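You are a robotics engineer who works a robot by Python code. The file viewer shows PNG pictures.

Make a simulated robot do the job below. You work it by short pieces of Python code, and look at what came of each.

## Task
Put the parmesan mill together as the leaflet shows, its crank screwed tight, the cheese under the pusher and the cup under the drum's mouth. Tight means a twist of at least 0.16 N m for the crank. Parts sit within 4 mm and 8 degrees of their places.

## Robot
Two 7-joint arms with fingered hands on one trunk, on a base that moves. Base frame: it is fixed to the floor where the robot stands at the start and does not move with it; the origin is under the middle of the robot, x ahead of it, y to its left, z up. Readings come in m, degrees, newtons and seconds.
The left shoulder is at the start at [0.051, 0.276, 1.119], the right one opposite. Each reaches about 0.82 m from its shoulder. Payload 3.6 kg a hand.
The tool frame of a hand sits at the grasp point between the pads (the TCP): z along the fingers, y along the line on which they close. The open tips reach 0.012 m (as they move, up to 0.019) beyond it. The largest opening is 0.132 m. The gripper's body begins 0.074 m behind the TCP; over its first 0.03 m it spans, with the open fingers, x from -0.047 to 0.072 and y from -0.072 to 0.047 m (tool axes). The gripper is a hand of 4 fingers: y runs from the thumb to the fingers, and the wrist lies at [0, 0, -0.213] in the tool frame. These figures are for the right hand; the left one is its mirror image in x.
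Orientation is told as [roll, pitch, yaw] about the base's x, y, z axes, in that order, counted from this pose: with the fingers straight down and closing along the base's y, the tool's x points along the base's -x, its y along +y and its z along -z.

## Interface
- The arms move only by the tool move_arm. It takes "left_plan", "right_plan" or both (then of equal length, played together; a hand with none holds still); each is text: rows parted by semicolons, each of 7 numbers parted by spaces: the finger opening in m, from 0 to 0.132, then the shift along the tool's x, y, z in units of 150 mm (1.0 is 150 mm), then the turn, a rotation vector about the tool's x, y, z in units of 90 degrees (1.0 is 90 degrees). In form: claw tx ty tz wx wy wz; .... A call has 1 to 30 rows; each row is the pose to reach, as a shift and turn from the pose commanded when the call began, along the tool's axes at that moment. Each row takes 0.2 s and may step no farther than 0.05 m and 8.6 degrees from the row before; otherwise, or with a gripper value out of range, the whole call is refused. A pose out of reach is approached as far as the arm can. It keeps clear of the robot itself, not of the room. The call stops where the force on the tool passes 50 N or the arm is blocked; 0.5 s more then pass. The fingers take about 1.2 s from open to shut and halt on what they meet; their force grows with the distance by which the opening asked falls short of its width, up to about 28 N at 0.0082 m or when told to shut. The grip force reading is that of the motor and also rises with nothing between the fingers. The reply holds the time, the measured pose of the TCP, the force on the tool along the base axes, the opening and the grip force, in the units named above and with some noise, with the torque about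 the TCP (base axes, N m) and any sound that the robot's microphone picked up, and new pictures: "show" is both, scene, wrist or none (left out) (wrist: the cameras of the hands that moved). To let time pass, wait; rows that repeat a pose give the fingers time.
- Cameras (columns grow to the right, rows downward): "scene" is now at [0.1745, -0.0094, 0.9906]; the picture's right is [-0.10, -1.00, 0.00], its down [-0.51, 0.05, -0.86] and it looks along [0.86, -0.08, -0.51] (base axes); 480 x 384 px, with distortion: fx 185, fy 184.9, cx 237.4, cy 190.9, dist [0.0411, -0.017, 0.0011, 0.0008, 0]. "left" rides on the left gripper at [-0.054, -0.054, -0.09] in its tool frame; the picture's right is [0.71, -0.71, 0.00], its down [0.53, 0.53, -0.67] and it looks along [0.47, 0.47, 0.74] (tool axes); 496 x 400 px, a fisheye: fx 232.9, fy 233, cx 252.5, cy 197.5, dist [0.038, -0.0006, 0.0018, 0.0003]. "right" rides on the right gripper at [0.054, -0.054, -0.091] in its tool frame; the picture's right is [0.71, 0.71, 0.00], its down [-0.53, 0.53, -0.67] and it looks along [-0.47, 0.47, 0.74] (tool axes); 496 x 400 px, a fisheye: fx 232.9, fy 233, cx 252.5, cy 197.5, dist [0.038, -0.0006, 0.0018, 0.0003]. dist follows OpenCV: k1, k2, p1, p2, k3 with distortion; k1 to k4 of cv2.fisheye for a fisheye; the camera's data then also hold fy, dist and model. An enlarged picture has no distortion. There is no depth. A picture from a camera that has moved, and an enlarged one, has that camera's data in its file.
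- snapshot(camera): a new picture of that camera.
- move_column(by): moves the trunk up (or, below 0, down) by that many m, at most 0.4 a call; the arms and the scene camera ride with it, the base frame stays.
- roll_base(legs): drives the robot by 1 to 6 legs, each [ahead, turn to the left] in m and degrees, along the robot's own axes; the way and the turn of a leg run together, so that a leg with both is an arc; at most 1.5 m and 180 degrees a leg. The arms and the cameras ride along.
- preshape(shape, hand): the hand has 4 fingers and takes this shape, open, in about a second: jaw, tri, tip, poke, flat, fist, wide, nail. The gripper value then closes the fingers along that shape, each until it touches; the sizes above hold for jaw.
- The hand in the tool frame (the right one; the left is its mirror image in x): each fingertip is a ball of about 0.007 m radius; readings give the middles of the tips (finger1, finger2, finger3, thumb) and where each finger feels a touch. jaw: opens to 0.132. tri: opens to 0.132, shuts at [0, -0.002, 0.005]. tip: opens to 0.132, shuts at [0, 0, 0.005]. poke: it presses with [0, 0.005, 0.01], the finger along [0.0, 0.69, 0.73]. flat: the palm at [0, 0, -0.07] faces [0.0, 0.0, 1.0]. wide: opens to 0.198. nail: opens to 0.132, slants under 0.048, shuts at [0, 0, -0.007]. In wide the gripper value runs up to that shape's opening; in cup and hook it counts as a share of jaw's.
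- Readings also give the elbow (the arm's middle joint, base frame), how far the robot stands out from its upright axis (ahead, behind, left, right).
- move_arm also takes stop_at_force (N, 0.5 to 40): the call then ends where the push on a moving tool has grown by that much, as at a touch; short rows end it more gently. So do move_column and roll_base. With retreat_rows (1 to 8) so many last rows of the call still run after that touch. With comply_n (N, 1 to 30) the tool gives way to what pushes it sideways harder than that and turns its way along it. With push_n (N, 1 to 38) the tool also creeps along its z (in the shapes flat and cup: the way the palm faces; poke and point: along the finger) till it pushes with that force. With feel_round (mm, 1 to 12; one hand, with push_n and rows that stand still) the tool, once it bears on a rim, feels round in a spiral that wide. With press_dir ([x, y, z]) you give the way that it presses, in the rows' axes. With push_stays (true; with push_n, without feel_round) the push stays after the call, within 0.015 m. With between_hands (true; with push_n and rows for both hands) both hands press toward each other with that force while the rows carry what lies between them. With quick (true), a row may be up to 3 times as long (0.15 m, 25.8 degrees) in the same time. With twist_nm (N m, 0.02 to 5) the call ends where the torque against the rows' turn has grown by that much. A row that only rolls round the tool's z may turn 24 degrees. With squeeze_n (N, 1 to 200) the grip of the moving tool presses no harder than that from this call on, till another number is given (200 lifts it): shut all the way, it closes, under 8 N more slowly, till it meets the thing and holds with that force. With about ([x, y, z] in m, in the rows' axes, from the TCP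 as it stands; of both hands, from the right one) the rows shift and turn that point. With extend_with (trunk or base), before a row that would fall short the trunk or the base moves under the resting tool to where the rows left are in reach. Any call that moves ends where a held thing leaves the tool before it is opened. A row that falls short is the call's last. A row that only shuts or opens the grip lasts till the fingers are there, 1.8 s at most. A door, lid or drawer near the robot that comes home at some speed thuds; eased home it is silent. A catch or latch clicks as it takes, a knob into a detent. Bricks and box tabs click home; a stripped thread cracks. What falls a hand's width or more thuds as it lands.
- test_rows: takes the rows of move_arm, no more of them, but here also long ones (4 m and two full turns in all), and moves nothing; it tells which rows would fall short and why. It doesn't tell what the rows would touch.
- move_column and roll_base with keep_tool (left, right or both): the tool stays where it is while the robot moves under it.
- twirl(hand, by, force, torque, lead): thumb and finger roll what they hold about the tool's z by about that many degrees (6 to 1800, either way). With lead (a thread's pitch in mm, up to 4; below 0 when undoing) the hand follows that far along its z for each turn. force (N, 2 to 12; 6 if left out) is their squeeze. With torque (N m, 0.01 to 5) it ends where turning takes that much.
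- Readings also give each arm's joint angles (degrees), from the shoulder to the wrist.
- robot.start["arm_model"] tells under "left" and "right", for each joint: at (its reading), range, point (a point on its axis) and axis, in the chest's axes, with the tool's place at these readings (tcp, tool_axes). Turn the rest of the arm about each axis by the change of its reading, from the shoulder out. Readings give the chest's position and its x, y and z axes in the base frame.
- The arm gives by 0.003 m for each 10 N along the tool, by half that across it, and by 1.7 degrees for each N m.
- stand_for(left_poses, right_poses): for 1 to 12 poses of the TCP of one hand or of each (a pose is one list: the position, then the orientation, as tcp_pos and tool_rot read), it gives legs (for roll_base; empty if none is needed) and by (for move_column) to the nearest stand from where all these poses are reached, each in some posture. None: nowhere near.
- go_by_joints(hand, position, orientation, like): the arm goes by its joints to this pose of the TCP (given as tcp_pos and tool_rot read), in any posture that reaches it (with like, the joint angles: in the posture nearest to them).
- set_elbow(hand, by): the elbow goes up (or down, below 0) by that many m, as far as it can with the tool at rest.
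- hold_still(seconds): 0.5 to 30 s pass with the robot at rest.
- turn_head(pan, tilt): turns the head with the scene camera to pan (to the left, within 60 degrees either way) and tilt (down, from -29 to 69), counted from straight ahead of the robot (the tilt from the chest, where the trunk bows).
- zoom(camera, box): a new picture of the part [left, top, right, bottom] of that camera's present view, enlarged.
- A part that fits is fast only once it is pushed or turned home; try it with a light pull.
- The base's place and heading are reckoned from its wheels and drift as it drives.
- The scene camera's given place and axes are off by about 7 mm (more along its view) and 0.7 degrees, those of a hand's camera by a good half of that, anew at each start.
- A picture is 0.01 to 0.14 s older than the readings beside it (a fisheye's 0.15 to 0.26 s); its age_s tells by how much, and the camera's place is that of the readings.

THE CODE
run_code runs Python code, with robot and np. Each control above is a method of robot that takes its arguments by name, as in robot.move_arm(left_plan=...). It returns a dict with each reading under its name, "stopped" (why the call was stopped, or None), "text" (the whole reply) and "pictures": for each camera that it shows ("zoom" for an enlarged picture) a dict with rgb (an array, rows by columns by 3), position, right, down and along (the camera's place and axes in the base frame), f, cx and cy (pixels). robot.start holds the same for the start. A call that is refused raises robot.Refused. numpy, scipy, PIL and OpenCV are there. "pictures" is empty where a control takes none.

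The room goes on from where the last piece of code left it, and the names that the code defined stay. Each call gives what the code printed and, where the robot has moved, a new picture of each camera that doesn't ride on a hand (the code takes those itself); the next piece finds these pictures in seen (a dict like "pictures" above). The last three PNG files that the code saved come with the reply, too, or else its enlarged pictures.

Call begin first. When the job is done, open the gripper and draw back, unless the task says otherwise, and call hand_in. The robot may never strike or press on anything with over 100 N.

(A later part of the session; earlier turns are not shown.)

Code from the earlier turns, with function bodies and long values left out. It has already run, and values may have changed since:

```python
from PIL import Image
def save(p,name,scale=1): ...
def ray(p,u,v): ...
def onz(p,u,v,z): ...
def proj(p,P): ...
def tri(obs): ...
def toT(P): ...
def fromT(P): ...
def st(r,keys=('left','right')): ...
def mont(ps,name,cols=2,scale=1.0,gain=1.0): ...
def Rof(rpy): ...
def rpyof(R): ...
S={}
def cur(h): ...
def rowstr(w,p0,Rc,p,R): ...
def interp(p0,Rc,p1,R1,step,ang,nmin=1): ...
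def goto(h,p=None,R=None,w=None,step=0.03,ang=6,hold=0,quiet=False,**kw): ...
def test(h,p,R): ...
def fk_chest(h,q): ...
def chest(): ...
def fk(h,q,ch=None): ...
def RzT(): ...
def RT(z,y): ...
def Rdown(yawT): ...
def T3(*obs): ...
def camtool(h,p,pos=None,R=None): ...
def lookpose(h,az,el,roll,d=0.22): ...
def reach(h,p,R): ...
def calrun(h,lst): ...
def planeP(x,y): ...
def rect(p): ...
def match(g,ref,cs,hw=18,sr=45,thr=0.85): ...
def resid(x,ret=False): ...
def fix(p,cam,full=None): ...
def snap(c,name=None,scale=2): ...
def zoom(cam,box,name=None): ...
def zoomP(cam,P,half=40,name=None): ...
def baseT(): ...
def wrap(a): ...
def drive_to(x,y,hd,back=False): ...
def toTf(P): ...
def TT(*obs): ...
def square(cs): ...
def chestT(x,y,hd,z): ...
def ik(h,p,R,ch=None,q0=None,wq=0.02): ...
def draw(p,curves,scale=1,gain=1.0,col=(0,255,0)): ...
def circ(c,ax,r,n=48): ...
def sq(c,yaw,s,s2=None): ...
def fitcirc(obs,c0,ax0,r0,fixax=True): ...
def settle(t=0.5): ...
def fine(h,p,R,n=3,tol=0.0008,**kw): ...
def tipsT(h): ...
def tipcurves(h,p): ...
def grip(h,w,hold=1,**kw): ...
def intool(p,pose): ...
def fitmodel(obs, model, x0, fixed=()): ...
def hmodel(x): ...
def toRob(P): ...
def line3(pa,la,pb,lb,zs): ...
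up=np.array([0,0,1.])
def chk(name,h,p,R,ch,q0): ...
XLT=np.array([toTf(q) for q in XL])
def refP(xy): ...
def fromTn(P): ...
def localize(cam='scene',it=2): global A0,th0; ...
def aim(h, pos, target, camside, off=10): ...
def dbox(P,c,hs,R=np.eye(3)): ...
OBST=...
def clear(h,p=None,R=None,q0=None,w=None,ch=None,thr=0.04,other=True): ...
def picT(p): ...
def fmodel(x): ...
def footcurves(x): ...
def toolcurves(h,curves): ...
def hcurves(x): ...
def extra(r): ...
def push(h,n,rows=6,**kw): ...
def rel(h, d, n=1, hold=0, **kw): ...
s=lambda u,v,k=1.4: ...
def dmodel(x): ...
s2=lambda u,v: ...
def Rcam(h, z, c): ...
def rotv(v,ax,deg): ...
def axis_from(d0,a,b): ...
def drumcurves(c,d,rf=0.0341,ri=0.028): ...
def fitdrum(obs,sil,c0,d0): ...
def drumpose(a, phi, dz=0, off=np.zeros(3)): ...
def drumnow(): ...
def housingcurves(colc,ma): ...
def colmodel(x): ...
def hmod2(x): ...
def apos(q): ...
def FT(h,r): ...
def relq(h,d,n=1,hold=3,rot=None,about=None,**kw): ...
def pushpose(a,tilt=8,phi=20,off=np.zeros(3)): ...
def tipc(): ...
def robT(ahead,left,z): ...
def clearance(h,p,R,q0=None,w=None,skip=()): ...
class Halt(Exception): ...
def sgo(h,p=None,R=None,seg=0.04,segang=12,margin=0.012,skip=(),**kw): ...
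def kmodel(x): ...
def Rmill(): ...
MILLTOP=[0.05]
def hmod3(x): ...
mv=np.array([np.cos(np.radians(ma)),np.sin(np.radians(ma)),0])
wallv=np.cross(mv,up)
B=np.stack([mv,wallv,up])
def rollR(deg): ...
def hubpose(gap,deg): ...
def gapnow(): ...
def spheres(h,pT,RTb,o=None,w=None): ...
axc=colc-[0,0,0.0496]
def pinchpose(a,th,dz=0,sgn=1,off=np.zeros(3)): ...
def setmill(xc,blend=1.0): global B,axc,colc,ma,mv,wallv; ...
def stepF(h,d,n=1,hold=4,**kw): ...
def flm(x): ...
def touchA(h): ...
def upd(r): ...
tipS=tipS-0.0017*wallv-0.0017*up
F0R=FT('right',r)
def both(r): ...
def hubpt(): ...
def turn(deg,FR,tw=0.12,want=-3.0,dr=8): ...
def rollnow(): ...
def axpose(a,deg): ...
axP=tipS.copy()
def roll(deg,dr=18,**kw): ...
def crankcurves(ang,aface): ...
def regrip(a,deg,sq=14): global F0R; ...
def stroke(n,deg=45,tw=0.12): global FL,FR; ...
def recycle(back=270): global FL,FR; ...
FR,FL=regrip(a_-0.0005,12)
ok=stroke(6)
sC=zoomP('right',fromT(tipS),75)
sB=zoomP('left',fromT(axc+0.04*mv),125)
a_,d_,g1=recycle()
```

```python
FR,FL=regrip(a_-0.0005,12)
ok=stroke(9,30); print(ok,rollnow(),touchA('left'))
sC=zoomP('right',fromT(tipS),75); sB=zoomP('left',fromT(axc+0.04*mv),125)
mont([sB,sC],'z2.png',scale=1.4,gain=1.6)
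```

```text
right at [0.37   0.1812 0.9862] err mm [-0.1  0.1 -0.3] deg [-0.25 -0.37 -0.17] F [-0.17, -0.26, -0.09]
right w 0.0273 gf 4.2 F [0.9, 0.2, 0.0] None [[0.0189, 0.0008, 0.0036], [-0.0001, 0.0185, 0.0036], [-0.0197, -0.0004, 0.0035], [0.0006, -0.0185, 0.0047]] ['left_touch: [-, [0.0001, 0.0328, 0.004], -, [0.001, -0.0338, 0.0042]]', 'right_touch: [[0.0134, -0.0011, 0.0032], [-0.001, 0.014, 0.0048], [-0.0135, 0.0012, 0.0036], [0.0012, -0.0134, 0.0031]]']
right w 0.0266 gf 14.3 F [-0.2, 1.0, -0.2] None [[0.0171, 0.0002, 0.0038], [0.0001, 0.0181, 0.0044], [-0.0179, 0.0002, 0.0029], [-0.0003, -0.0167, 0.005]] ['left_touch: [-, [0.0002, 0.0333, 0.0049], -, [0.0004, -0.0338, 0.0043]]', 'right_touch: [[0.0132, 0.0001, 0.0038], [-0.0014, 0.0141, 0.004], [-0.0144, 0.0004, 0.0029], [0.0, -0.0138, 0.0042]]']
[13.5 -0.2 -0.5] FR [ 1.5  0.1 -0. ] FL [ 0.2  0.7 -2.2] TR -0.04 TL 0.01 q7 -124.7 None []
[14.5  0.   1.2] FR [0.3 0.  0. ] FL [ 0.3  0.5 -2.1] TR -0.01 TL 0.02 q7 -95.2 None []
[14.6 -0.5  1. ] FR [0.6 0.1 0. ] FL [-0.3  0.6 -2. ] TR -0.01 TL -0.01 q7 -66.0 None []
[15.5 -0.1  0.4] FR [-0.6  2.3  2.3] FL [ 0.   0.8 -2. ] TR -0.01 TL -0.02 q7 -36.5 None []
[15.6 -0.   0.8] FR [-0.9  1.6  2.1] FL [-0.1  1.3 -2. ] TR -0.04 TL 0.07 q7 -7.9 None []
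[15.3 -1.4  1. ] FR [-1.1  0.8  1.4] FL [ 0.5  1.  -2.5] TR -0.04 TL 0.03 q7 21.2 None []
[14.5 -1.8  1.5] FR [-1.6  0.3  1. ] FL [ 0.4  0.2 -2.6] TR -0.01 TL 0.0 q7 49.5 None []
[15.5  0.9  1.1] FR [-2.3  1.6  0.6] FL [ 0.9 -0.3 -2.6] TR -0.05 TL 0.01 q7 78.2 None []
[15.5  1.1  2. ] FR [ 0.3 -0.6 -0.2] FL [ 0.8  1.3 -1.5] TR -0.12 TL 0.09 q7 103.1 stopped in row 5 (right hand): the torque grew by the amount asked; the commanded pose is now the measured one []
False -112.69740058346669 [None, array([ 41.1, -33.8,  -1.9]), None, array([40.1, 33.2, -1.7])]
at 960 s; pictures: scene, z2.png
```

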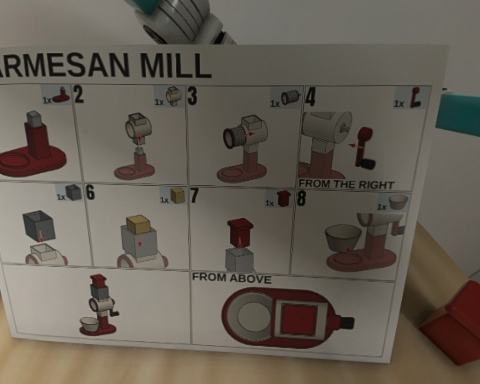

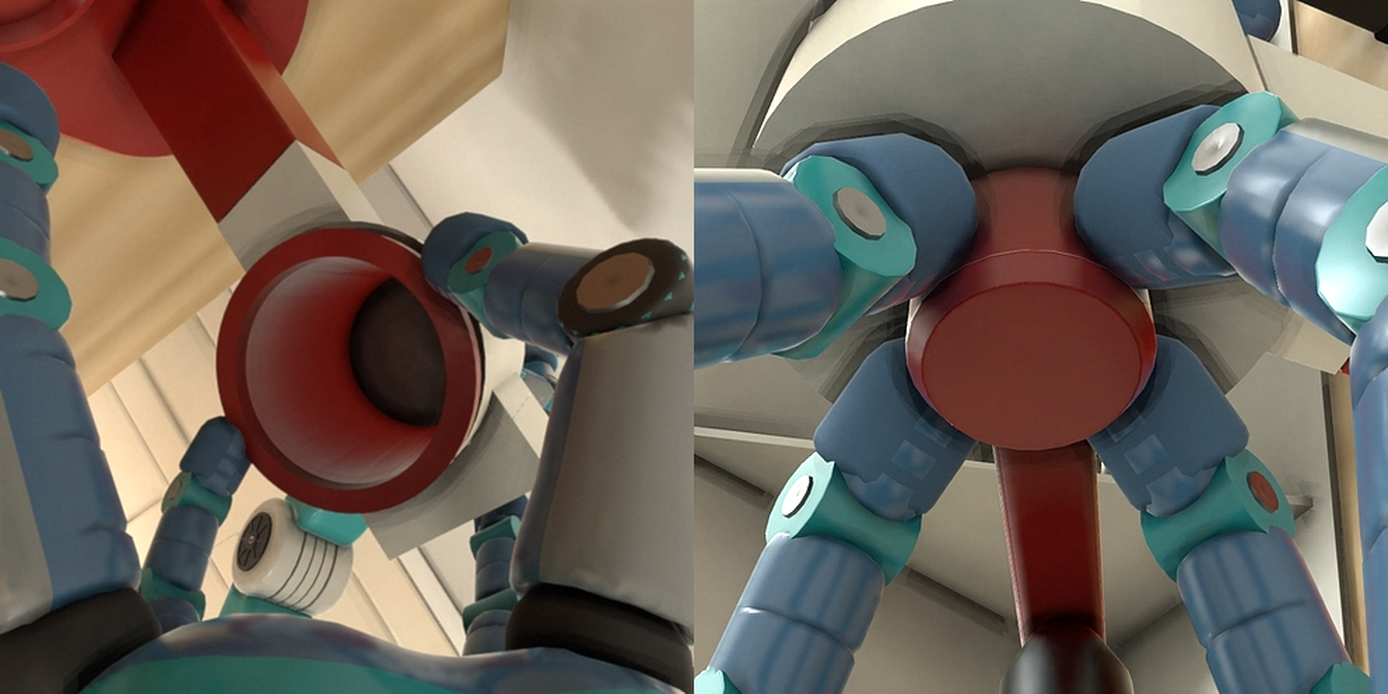

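```python
def torq(n=8):
    a=[];ex=[]
    for i in range(n):
        r=settle(0.5); ex+=extra(r); a.append([mv@(np.array(r['right_wrist_torque'])@RzT()),mv@(np.array(r['left_wrist_torque'])@RzT())])
    m=np.mean(a,0); print('   torque R %.3f L %.3f  roll %.1f'%(m[0],m[1],rollnow()),ex); return m,r
m,r=torq()
for k in range(12):
    FR=B@(FT('right',r)-F0R)
    d=np.clip(FR[0]*0.0002,-.0004,.0004)*mv+np.clip(FR[1]*0.0002,-.0004,.0004)*wallv+np.clip(FR[2]*0.0002,-.0004,.0004)*up
    r=relq('right',d,2,hold=2,rot=2.0*mv,about=hubpt()); both(r)
    if r['stopped'] or extra(r): break
    m,r=torq()
    if (m[1]-m[0])/2>0.23: break
print(touchA('left'),S.get('right_touch'))
sC=zoomP('right',fromT(tipS),75); sB=zoomP('left',fromT(axc+0.04*mv),125)
mont([sB,sC],'z2.png',scale=1.4,gain=1.6)
```

```text
torque R -0.087 L 0.093  roll -112.6 []
[15.6  1.5  1.4] FR [-1.1 -0.   0.4] FL [ 0.5  0.1 -1.6] TR -0.15 TL 0.13 q7 104.8 None []
   torque R -0.139 L 0.116  roll -110.5 []
[15.6  0.6  2.1] FR [ 0.7  0.5 -0.1] FL [ 0.   0.4 -1.4] TR -0.14 TL 0.14 q7 106.6 None []
   torque R -0.163 L 0.146  roll -108.8 []
[15.9  1.1  1.9] FR [ 0.3  0.3 -0.4] FL [ 0.   0.2 -1.1] TR -0.21 TL 0.21 q7 108.7 None []
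   torque R -0.209 L 0.180  roll -106.7 []
[14.7  0.4  0.9] FR [1.  0.1 0.9] FL [-0.9  0.8 -0.6] TR -0.15 TL 0.19 q7 110.5 None []
   torque R -0.141 L 0.144  roll -104.7 []
[15.1  0.7  1. ] FR [0.3 0.6 0.1] FL [ 0.7  0.1 -0.4] TR -0.19 TL 0.15 q7 112.3 None []
   torque R -0.179 L 0.157  roll -102.7 []
[14.5  1.4  0.8] FR [ 0.5  0.4 -0.6] FL [ 0.1  0.3 -0.2] TR -0.17 TL 0.18 q7 114.1 None []
   torque R -0.190 L 0.175  roll -101.0 []
[14.8  1.4  1. ] FR [-0.   0.5 -0.8] FL [0.5 0.3 0. ] TR -0.21 TL 0.2 q7 116.4 None []
   torque R -0.210 L 0.192  roll -98.5 []
[14.8  1.7  0.7] FR [-0.1  0.4 -0.8] FL [ 0.9  0.6 -0.1] TR -0.18 TL 0.24 q7 118.1 None []
   torque R -0.207 L 0.213  roll -96.7 []
[14.9  1.7  1.2] FR [-0.9  0.2 -1.3] FL [ 0.5  0.1 -0.6] TR -0.25 TL 0.29 q7 120.1 None []
   torque R -0.243 L 0.227  roll -94.9 []
[None, array([ 41.4, -33.7,  -0.7]), None, array([41.8, 33.2, -2.5])] [[0.0127, 0.0002, 0.0041], [-0.0007, 0.0145, 0.0051], [-0.0135, -0.0007, 0.0041], [-0.0003, -0.0137, 0.0031]]
at 1012 s; pictures: scene, z2.png
```

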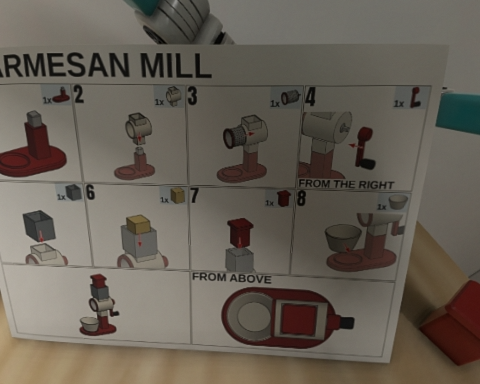

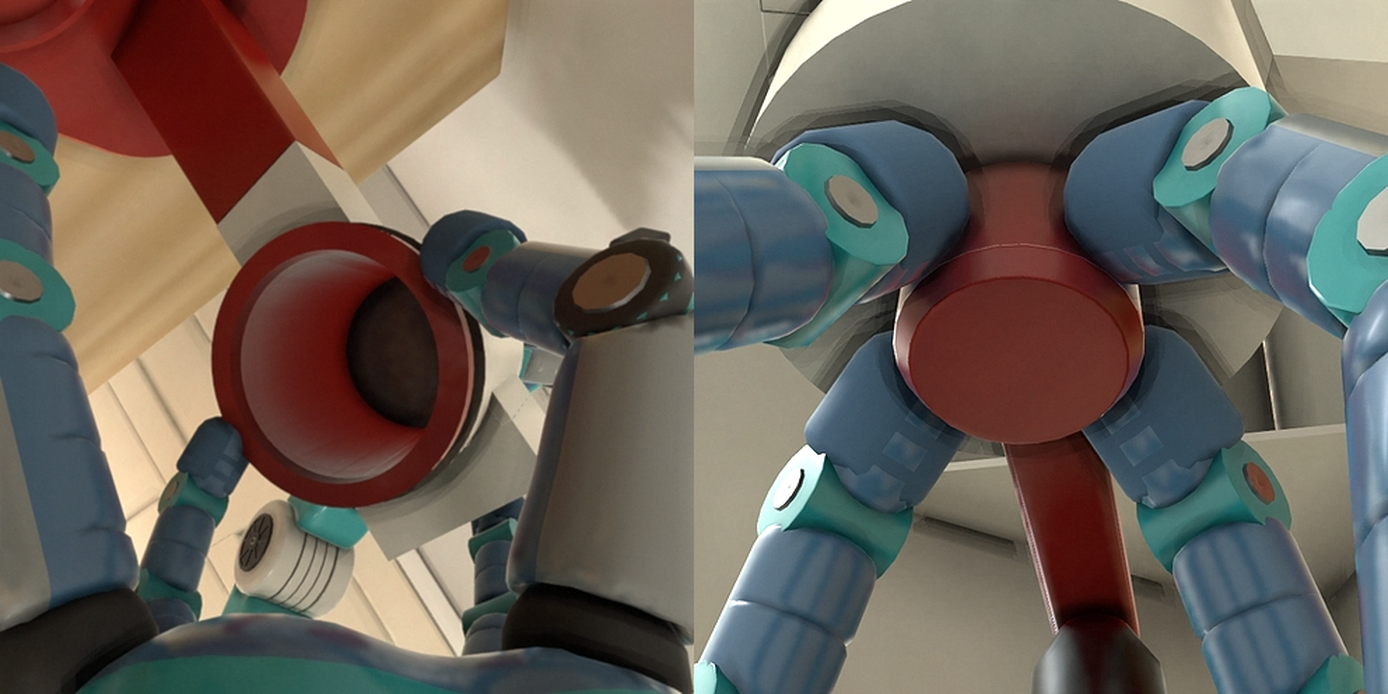

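```python
for k in range(2):
    r=relq('right',np.zeros(3),2,hold=2,rot=1.5*mv,about=hubpt()); both(r)
    m,r=torq(10)
    if (m[1]-m[0])/2>0.25: break
for k in range(5):
    r=relq('right',np.zeros(3),1,hold=2,rot=-1.5*mv,about=hubpt()); m,r=torq(4)
    if (m[1]-m[0])/2<0.09: break
deg=rollnow()%360; a=(toTf(cur('right')[0])+0.005*mv-axP)@mv
grip('right',0.030,3); grip('right',0.038,2)
r=goto('right',*axpose(a-0.045,deg),step=0.004,ang=2,stop_at_force=3)
m,r=torq(6)
```

```text
[15.9  0.9  2.3] FR [ 0.1  0.1 -1.3] FL [ 0.4 -0.   0.1] TR -0.25 TL 0.24 q7 121.1 None []
   torque R -0.235 L 0.233  roll -93.4 []
[15.7  1.5  2. ] FR [-2.  -0.4 -1.1] FL [ 1.1  0.2 -0.2] TR -0.28 TL 0.25 q7 122.8 None []
   torque R -0.259 L 0.233  roll -91.9 []
   torque R -0.211 L 0.195  roll -93.2 []
   torque R -0.137 L 0.120  roll -94.4 []
   torque R -0.077 L 0.063  roll -96.0 []
right w 0.0295 gf 0.0 F [0.3, -0.3, -0.1] None [[0.0187, 0.0003, 0.0033], [-0.0004, 0.0208, 0.0037], [-0.0203, 0.0002, 0.0041], [-0.0005, -0.0191, 0.0054]] ['left_touch: [-, [-0.0006, 0.0328, 0.0052], -, [-0.0003, -0.0344, 0.005]]', 'right_touch: [[0.0132, 0.0, 0.004], [0.0008, 0.0139, 0.0039], [-0.0136, 0.0003, 0.004], [-0.0018, -0.0136, 0.0059]]']
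right w 0.0366 gf 0.1 F [0.1, -0.8, -0.2] None [[0.025, 0.0001, 0.0043], [0.0002, 0.0246, 0.0052], [-0.0245, -0.0001, 0.0044], [0.0004, -0.0247, 0.0047]] ['left_touch: [-, [-0.0005, 0.0328, 0.005], -, [-0.0003, -0.0338, 0.0048]]']
t=1038.9 stopped=None base=[0.2142, 0.3367, -14.2]
 right: pos=[0.6127, -0.0856, 0.986] rot=[-89.8, -39.1, 165.4] F=[0.4, 0.3, -0.4] T=[-0.04, 0.0, -0.03] w=0.0368 gf=0.0 q=[35.6, 42.8, -23.1, 43.7, 140.5, -97.5, 115.5]
   torque R 0.004 L -0.011  roll -95.9 []
at 1042 s; pictures: scene
```

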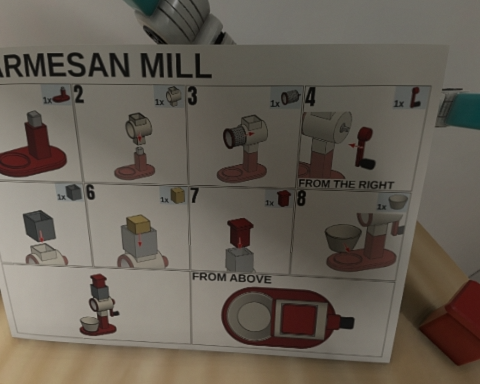

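```python
r=grip('left',0.070,3); r=grip('left',0.086,3)
p,R=cur('left')
r=goto('left',p+RzT()@(0.02*mv+0.012*up),R,step=0.004,stop_at_force=2.5); clear('left',thr=0.05)
sgo('left',*pinchpose(0.085,42,0.10,-1),seg=0.025)
r=settle(1); print(extra(r))
sB=zoomP('left',fromT(axc),85); sC=zoomP('right',fromT(axc-0.05*mv-0.01*up),125)
mont([sB,sC],'z2.png',scale=1.4,gain=1.5)
```

```text
left w 0.0705 gf 0.1 F [0.2, 0.0, 1.0] None [[-0.0918, 0.0001, -0.0054], [-0.0006, 0.0414, 0.0053], [0.0936, 0.0002, -0.0068], [-0.0003, -0.0421, 0.0044]] []
left w 0.0837 gf 0.2 F [0.3, 0.9, 0.4] None [[-0.0961, -0.0001, -0.0092], [0.0005, 0.0489, 0.0045], [0.0936, 0.0002, -0.0068], [0.0002, -0.0499, 0.0047]] []
t=1046.2 stopped=None base=[0.2142, 0.3367, -14.2]
 left: pos=[0.657, 0.0787, 1.0025] rot=[0.6, 49.0, 76.0] F=[-0.3, -0.4, -0.1] T=[-0.01, 0.0, -0.01] w=0.0837 gf=0.1 q=[107.7, 8.3, -129.4, 64.7, 36.1, 29.4, -12.8]
left [ 107.    8. -130.   64.   36.   30.  -13.] e 0.0 elbow [0.103 0.584 1.314] ['leaf:fore 50', 'mill:finger 13']
left [ 119.   16. -130.   72.   34.   33.   -6.] e 0.0 elbow [0.083 0.6   1.389] []
[]
at 1051 s; pictures: scene, z2.png
```

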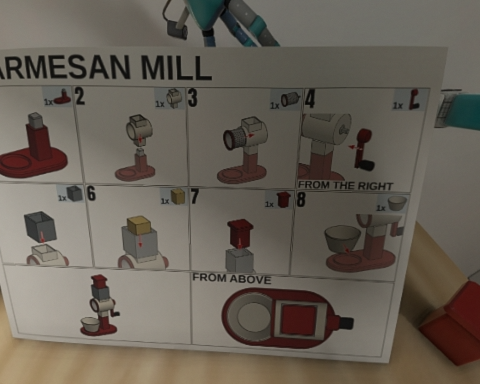

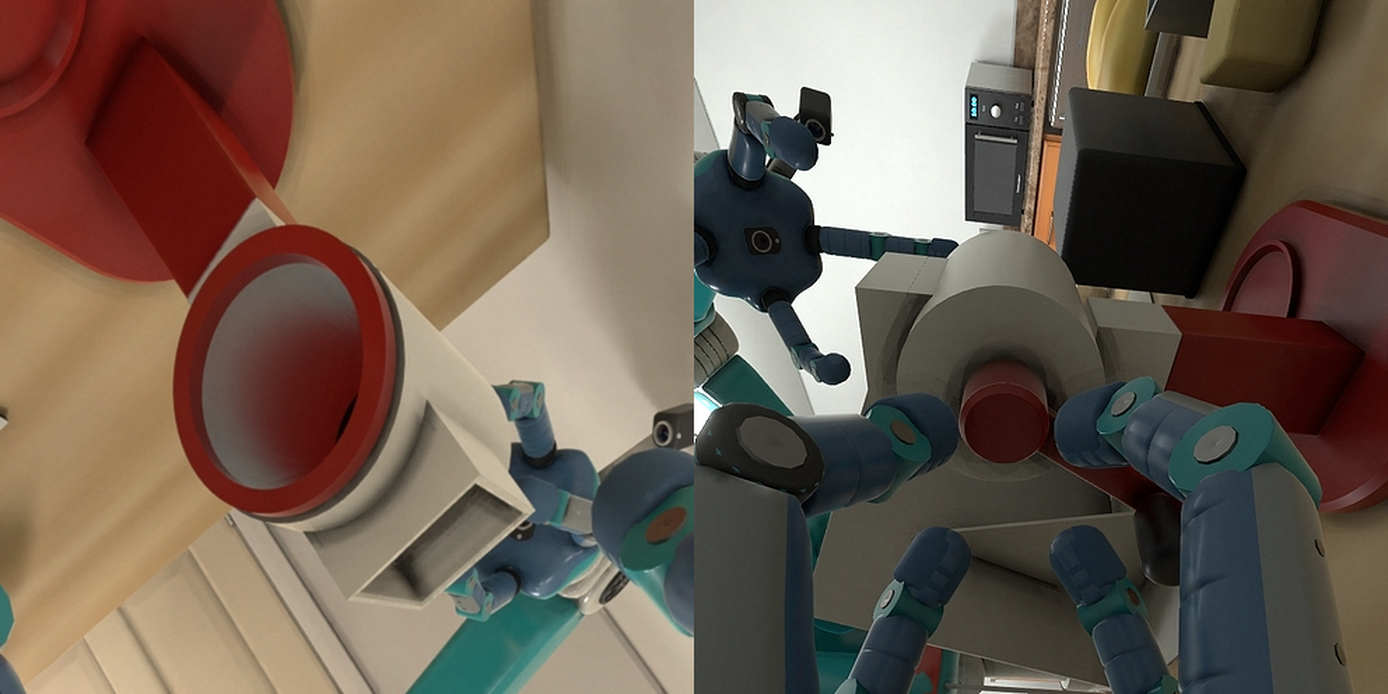

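```python
r=roll(-(rollnow()%360-180)); settle(1)
g1=snap('right'); sC=zoomP('right',fromT(axc-0.055*mv-0.025*up),95)
mont([sC,draw(sC,crankcurves(300,0.0150))],'z1.png',scale=1.4,gain=1.7)
```

```text
at 1053 s; pictures: scene, z1.png
```

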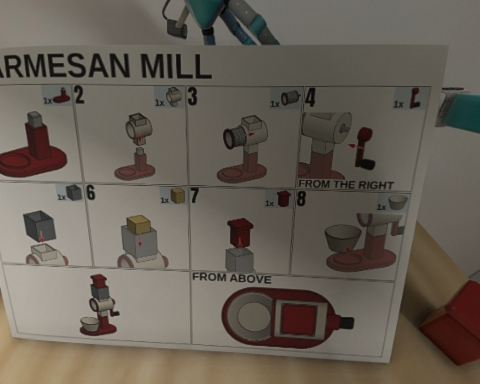

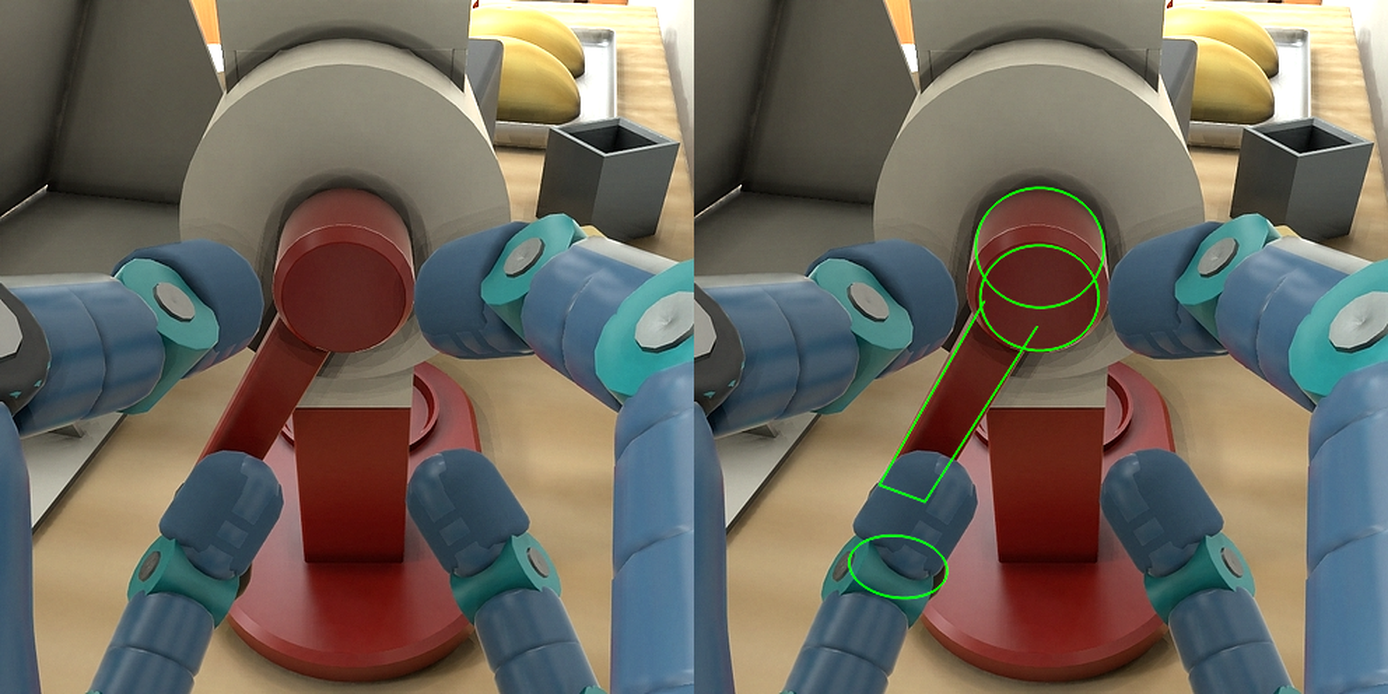

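```python
goto('right',*axpose(-0.025,209),step=0.006,ang=6,quiet=True)
r=goto('right',*axpose(-0.004,209),step=0.004,stop_at_force=2.5,quiet=True); print(r['stopped'])
fine('right',*axpose(0.0015,209),stop_at_force=2.5,tol=0.001)
r=settle(0.8); F0R=FT('right',r)
r=grip('right',0.022,4,squeeze_n=4); FR,FL=both(r)
for k in range(2):
    r=relq('right',np.clip(FR[1]*0.0002,-.0004,.0004)*wallv+np.clip(FR[2]*0.0002,-.0004,.0004)*up,3,hold=3,rot=-14.5*mv,about=hubpt(),twist_nm=0.08); FR,FL=both(r)
for k in range(7):
    r=relq('right',-0.0007*mv,1,hold=4); FR,FL=both(r)
    if FR[0]>1.2: break
print(rollnow())
grip('right',0.031,3); grip('right',0.039,2)
a=(toTf(cur('right')[0])+0.005*mv-axP)@mv
r=goto('right',*axpose(a-0.05,180),step=0.005,ang=2,stop_at_force=2.5); r=settle(1)
sB=zoomP('left',fromT(axc),85); sC=zoomP('right',fromT(axc-0.055*mv-0.025*up),95)
mont([sB,sC],'z2.png',scale=1.4,gain=1.5)
```

```text
None
right at [0.3696 0.18   0.9858] err mm [-0.5 -1.4 -0.7] deg [-0.28 -0.07 -0.03] F [-0.19, -0.11, -0.38]
right w 0.0257 gf 4.5 F [-0.9, -0.3, 1.9] None [[0.0184, -0.0004, 0.0051], [0.0, 0.0177, 0.0036], [-0.0188, -0.0001, 0.0044], [0.0004, -0.0194, 0.0043]] ['right_touch: [[0.0143, -0.0011, 0.0049], [-0.0016, 0.0125, 0.0033], [-0.0144, 0.001, 0.0038], [0.0016, -0.0144, 0.0052]]']
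[11.9 -1.  -0.4] FR [-0.1 -0.2  1.4] FL [0.5 0.1 0. ] TR 0.02 TL 0.01 q7 65.4 None []
[13.  -0.2  1. ] FR [-0.2 -0.7  1.1] FL [0.4 0.2 0.1] TR 0.02 TL -0.0 q7 51.7 None []
[13.4 -0.7  1. ] FR [-0.5 -0.3  1.3] FL [ 0.6 -0.1  0.1] TR 0.02 TL -0.02 q7 38.2 None []
[12.  -1.4  1.3] FR [0.6 0.1 1. ] FL [ 0.3  0.  -0.1] TR -0.02 TL 0.02 q7 38.2 None []
[11.1 -1.1  0.6] FR [ 1.2 -0.3  1.1] FL [ 0.3 -0.  -0.1] TR 0.01 TL 0.01 q7 38.1 None []
[11.  -1.5  0.2] FR [1.7 0.1 1.8] FL [ 0.4 -0.1  0. ] TR -0.01 TL 0.02 q7 38.1 None []
180.0
right w 0.0292 gf 0.0 F [0.3, 0.2, 0.3] None [[0.0216, -0.0002, 0.0051], [-0.001, 0.0216, 0.0052], [-0.0218, 0.0002, 0.0051], [0.0002, -0.0217, 0.0057]] []
right w 0.039 gf 0.0 F [0.7, 0.1, -0.7] None [[0.0263, -0.0001, 0.0053], [-0.0002, 0.0261, 0.0052], [-0.026, -0.0001, 0.0048], [-0.0004, -0.0261, 0.0044]] []
t=1074.6 stopped=None base=[0.2142, 0.3367, -14.2]
 right: pos=[0.6142, -0.0961, 0.9854] rot=[-90.0, 45.0, 165.5] F=[0.4, -0.5, -0.2] T=[0.01, -0.02, 0.02] w=0.0392 gf=0.0 q=[36.4, 38.8, -11.6, 38.7, 129.6, -103.3, 33.0]
at 1076 s; pictures: scene, z2.png
```

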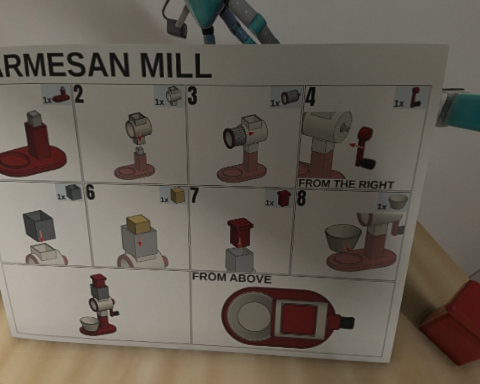

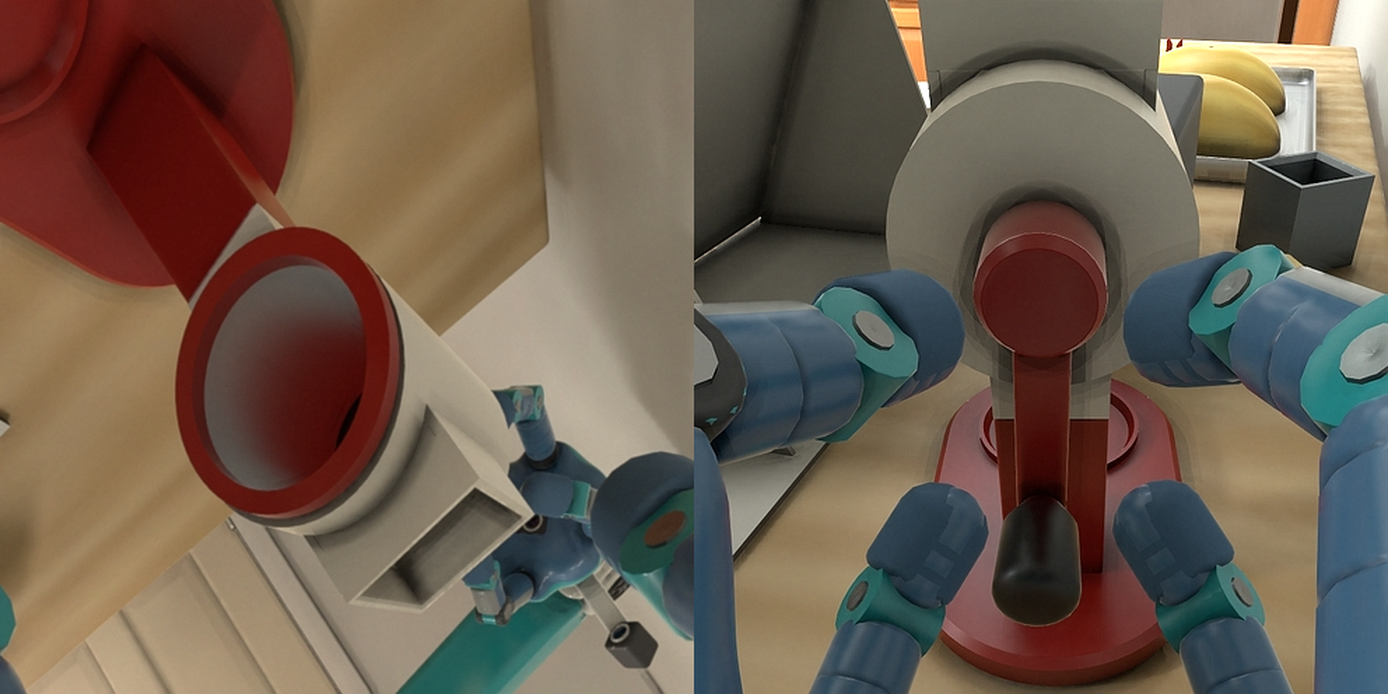

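```python
import inspect
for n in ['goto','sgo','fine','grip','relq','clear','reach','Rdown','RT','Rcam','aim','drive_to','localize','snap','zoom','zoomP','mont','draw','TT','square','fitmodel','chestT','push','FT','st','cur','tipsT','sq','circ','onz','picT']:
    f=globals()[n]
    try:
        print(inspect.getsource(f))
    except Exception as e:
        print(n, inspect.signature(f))
print(OBST)
print(MILLTOP)
st()
```

```text
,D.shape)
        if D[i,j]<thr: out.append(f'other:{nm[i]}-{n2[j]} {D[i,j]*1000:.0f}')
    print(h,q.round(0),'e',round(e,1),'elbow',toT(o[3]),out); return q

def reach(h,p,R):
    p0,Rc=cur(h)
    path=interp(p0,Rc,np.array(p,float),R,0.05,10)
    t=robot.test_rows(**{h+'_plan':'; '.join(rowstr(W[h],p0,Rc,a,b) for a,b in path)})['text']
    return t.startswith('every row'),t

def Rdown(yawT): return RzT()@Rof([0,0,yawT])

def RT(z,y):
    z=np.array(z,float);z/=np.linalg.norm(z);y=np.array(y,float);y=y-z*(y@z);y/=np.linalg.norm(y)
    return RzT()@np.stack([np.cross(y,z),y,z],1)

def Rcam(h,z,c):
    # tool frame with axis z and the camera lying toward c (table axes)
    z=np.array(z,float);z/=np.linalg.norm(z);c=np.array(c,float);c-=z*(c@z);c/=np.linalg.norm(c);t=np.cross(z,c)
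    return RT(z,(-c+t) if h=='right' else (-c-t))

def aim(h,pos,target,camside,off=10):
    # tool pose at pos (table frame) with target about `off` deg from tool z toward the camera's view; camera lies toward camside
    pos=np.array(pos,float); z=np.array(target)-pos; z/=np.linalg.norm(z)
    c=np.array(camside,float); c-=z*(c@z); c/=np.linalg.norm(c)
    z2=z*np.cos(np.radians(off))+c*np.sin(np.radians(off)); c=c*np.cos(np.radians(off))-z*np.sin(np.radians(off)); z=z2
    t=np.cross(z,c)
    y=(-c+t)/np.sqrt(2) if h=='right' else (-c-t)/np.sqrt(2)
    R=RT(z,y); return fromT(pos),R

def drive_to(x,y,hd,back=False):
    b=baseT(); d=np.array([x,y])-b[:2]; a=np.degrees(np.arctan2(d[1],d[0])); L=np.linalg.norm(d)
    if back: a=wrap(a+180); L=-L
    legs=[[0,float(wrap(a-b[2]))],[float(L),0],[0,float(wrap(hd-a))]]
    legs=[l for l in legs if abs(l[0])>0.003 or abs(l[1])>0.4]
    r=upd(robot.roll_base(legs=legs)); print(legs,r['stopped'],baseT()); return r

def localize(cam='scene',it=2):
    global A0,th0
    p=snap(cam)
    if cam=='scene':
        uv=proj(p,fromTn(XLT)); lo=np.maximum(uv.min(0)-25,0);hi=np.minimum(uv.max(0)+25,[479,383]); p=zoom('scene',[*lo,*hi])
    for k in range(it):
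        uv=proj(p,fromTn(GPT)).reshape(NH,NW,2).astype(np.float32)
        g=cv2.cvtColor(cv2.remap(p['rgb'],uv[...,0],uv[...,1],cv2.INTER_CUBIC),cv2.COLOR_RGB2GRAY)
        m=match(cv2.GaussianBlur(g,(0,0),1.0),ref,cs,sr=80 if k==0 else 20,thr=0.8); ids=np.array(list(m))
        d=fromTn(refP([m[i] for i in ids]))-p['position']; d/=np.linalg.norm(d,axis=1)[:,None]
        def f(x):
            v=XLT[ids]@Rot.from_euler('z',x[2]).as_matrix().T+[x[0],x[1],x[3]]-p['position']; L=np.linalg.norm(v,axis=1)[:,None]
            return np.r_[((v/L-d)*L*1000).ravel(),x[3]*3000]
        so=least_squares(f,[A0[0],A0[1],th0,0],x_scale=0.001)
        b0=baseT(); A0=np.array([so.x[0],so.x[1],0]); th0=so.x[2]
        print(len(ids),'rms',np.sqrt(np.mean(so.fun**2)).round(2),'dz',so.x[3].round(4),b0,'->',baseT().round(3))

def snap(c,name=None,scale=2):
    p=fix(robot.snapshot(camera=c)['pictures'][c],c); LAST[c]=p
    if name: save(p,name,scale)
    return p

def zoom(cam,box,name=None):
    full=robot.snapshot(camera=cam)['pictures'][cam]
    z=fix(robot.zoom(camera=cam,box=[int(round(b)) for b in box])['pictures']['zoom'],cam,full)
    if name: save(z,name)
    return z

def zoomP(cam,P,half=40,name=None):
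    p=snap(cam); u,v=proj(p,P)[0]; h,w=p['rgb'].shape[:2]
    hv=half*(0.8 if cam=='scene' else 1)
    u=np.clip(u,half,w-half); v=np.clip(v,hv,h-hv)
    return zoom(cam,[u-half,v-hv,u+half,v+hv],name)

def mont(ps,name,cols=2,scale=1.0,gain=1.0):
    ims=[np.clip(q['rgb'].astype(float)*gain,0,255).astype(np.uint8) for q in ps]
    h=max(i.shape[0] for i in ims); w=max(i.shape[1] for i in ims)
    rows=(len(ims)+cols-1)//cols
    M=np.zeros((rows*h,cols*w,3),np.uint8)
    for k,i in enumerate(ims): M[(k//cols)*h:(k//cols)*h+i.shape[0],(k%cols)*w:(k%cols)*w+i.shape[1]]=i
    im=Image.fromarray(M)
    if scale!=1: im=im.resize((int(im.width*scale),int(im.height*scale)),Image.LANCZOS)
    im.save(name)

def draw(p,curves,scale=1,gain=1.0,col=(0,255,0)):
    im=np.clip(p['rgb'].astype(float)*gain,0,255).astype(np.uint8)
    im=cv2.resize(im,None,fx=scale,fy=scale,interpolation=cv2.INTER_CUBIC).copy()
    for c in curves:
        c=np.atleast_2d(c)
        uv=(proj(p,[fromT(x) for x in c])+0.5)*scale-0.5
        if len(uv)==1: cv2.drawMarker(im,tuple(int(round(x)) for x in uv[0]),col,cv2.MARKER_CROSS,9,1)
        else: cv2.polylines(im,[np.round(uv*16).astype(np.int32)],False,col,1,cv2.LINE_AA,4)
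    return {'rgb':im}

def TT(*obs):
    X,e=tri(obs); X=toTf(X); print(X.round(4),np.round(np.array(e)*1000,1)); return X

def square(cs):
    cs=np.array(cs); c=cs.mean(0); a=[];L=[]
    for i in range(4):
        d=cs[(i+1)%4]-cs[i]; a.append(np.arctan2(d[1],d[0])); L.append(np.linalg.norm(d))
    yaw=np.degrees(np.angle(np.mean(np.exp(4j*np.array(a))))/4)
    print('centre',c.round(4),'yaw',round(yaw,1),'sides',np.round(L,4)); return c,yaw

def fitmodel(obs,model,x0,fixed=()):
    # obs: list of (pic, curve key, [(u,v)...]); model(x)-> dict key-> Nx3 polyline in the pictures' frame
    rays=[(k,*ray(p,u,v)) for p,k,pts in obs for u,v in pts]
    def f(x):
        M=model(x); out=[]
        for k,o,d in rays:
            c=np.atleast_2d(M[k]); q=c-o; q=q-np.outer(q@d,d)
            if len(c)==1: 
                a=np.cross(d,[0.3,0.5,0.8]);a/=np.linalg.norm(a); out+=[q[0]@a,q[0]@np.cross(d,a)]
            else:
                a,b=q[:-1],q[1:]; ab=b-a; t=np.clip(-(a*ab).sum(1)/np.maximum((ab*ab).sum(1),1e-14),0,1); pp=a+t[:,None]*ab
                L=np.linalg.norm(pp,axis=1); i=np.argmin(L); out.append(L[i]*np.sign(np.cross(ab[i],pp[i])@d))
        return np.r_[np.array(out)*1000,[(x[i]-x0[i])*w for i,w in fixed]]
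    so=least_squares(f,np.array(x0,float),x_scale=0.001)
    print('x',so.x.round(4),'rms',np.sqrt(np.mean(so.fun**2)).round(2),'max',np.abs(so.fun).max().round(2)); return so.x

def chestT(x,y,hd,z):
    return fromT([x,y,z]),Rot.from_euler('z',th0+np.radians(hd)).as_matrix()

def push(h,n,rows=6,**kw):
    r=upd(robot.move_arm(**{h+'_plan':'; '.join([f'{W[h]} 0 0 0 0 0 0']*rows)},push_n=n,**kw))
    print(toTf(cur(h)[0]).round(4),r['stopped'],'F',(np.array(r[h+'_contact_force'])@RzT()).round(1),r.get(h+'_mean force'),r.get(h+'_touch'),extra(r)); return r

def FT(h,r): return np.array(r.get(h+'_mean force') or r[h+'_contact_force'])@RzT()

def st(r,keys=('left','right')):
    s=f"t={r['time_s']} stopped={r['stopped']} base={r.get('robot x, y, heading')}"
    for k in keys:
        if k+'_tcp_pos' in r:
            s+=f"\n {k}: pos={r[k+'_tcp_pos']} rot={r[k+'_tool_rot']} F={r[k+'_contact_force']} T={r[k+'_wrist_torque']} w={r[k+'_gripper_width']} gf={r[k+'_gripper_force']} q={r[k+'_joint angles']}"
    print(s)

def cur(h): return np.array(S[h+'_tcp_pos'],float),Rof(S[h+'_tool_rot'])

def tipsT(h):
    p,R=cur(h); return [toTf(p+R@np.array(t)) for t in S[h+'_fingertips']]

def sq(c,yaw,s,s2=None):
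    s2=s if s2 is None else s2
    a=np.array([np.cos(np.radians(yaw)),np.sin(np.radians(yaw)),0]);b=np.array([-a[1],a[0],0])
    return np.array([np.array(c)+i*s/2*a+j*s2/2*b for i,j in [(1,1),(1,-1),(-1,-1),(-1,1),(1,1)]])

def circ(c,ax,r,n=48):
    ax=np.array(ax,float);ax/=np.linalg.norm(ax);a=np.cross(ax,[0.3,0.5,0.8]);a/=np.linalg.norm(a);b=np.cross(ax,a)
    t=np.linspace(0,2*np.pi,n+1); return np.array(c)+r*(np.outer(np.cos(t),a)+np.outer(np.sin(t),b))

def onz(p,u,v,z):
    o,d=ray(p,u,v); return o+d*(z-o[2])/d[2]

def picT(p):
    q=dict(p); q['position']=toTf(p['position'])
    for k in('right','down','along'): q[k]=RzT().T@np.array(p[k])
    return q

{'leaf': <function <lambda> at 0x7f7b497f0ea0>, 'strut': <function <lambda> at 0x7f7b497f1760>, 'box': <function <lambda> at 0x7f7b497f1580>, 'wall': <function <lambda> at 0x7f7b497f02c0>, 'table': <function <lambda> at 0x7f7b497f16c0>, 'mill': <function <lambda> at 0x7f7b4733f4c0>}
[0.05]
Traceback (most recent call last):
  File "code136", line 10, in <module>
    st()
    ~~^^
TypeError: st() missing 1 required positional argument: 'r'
at 1076 s; pictures: none, as the robot has not moved
```

```python
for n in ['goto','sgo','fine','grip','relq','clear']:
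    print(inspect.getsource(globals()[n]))
st(S)
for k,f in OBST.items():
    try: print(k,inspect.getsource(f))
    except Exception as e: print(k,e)
import os; print([f for f in os.listdir('.') if f.endswith('.png')][:200], os.getcwd())
```

```text
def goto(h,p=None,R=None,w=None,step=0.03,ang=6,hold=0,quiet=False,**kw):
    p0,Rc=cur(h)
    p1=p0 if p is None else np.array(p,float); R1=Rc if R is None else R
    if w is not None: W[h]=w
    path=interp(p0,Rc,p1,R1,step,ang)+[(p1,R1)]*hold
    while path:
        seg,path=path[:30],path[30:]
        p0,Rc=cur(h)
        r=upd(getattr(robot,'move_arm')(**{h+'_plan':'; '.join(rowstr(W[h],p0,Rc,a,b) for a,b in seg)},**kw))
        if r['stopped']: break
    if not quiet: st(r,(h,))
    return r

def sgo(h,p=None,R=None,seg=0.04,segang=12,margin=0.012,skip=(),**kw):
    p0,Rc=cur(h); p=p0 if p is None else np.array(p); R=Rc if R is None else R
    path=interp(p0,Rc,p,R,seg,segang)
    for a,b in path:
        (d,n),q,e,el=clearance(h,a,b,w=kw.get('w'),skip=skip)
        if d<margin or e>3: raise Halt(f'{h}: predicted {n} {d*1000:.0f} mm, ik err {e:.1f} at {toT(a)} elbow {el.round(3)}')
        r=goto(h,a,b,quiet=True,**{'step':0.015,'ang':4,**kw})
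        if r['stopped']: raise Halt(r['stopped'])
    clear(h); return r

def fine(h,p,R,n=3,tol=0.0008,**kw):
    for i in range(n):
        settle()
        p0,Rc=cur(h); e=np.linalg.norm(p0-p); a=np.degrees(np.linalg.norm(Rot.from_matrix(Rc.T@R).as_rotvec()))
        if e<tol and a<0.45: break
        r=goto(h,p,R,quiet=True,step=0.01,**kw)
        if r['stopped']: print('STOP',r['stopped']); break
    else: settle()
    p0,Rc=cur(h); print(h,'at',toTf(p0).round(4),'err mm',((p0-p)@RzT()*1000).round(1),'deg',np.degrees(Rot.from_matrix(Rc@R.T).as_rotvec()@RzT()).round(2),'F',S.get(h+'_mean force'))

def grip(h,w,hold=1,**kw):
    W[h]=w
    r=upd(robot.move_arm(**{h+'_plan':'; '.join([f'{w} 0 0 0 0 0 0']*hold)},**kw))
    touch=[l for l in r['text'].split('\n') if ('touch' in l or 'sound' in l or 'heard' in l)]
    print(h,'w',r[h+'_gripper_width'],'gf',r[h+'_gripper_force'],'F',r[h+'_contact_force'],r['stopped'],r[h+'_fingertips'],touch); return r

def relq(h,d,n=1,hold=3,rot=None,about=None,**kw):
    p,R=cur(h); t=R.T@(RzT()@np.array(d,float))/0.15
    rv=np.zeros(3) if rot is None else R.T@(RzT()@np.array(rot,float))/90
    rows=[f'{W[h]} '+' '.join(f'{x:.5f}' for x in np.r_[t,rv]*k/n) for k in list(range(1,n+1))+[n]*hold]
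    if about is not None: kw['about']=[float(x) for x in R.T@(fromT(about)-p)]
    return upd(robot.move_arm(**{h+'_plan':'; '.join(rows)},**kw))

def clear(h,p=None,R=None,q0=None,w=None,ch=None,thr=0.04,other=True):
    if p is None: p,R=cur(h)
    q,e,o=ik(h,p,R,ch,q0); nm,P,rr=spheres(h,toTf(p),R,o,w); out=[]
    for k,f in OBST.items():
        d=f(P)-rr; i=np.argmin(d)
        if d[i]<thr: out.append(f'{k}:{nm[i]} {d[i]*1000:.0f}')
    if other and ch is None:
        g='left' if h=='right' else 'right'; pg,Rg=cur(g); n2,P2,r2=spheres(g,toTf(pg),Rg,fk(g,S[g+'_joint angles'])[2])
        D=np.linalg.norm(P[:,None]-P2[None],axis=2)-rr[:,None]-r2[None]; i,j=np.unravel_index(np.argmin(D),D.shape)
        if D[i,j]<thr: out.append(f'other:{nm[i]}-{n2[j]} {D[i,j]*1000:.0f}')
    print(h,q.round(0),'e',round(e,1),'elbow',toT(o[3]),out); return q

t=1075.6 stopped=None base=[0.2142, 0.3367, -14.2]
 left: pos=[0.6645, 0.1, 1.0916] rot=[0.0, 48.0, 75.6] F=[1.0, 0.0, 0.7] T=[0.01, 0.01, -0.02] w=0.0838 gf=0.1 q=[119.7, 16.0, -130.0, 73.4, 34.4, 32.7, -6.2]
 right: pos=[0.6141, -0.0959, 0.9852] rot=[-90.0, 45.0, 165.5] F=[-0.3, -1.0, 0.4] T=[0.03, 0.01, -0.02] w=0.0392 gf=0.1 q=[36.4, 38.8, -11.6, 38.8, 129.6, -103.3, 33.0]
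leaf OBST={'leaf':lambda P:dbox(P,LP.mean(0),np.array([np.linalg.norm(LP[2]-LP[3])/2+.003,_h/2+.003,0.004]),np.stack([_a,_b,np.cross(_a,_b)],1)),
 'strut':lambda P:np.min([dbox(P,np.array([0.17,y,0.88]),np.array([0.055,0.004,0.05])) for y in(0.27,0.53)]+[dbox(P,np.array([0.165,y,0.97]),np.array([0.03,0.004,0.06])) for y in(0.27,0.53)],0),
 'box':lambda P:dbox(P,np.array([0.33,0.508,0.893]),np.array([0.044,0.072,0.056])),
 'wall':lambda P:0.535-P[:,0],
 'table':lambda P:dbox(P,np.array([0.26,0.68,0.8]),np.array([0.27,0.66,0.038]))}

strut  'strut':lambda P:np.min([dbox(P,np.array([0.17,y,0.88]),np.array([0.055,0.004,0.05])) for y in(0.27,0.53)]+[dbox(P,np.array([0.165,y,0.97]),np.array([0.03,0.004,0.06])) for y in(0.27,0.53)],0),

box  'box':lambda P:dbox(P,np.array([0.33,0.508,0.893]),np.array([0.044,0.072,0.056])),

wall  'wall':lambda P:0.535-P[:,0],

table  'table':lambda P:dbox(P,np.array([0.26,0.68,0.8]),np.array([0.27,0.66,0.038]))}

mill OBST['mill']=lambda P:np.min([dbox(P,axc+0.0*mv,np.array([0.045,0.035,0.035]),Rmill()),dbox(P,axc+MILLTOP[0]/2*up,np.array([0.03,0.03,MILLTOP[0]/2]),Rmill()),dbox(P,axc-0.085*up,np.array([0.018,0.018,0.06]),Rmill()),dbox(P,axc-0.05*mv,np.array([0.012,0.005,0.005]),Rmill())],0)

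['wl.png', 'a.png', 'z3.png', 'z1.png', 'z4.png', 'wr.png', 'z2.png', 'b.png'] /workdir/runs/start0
at 1076 s; pictures: none, as the robot has not moved
```

```python
p=snap('scene','a.png',2)
l=snap('left'); r_=snap('right'); mont([l,r_],'b.png',2,1.4)
uv=proj(p,fromTn(XLT)); print(uv.min(0),uv.max(0))
```

```text
[-5.95481404 63.48517977] [412.83261459 334.72280178]
at 1076 s; pictures: a.png, b.png
```

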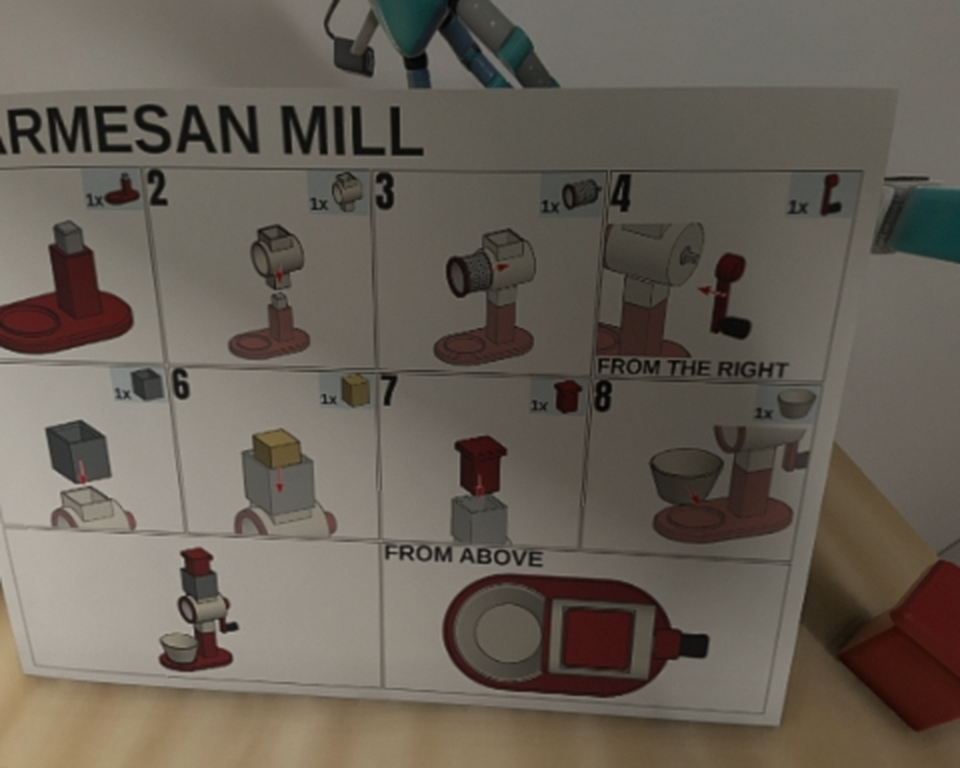

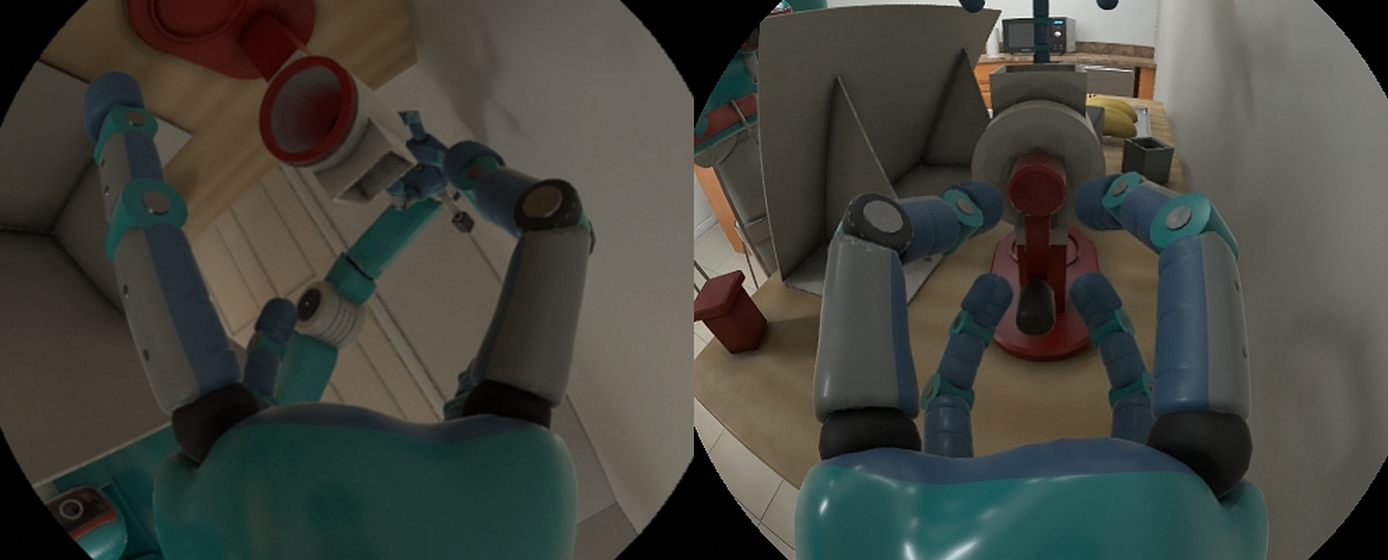

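```python
zs=[zoom('scene',b) for b in ([0,180,100,270],[85,180,195,272],[190,182,300,277],[295,185,415,285])]
mont(zs,'a.png',2,1.4,1.6)
zs=[zoom('scene',b) for b in ([50,265,150,345],[210,270,370,360])]
mont(zs,'b.png',2,1.4,1.6)
```

```text
at 1076 s; pictures: a.png, b.png
```

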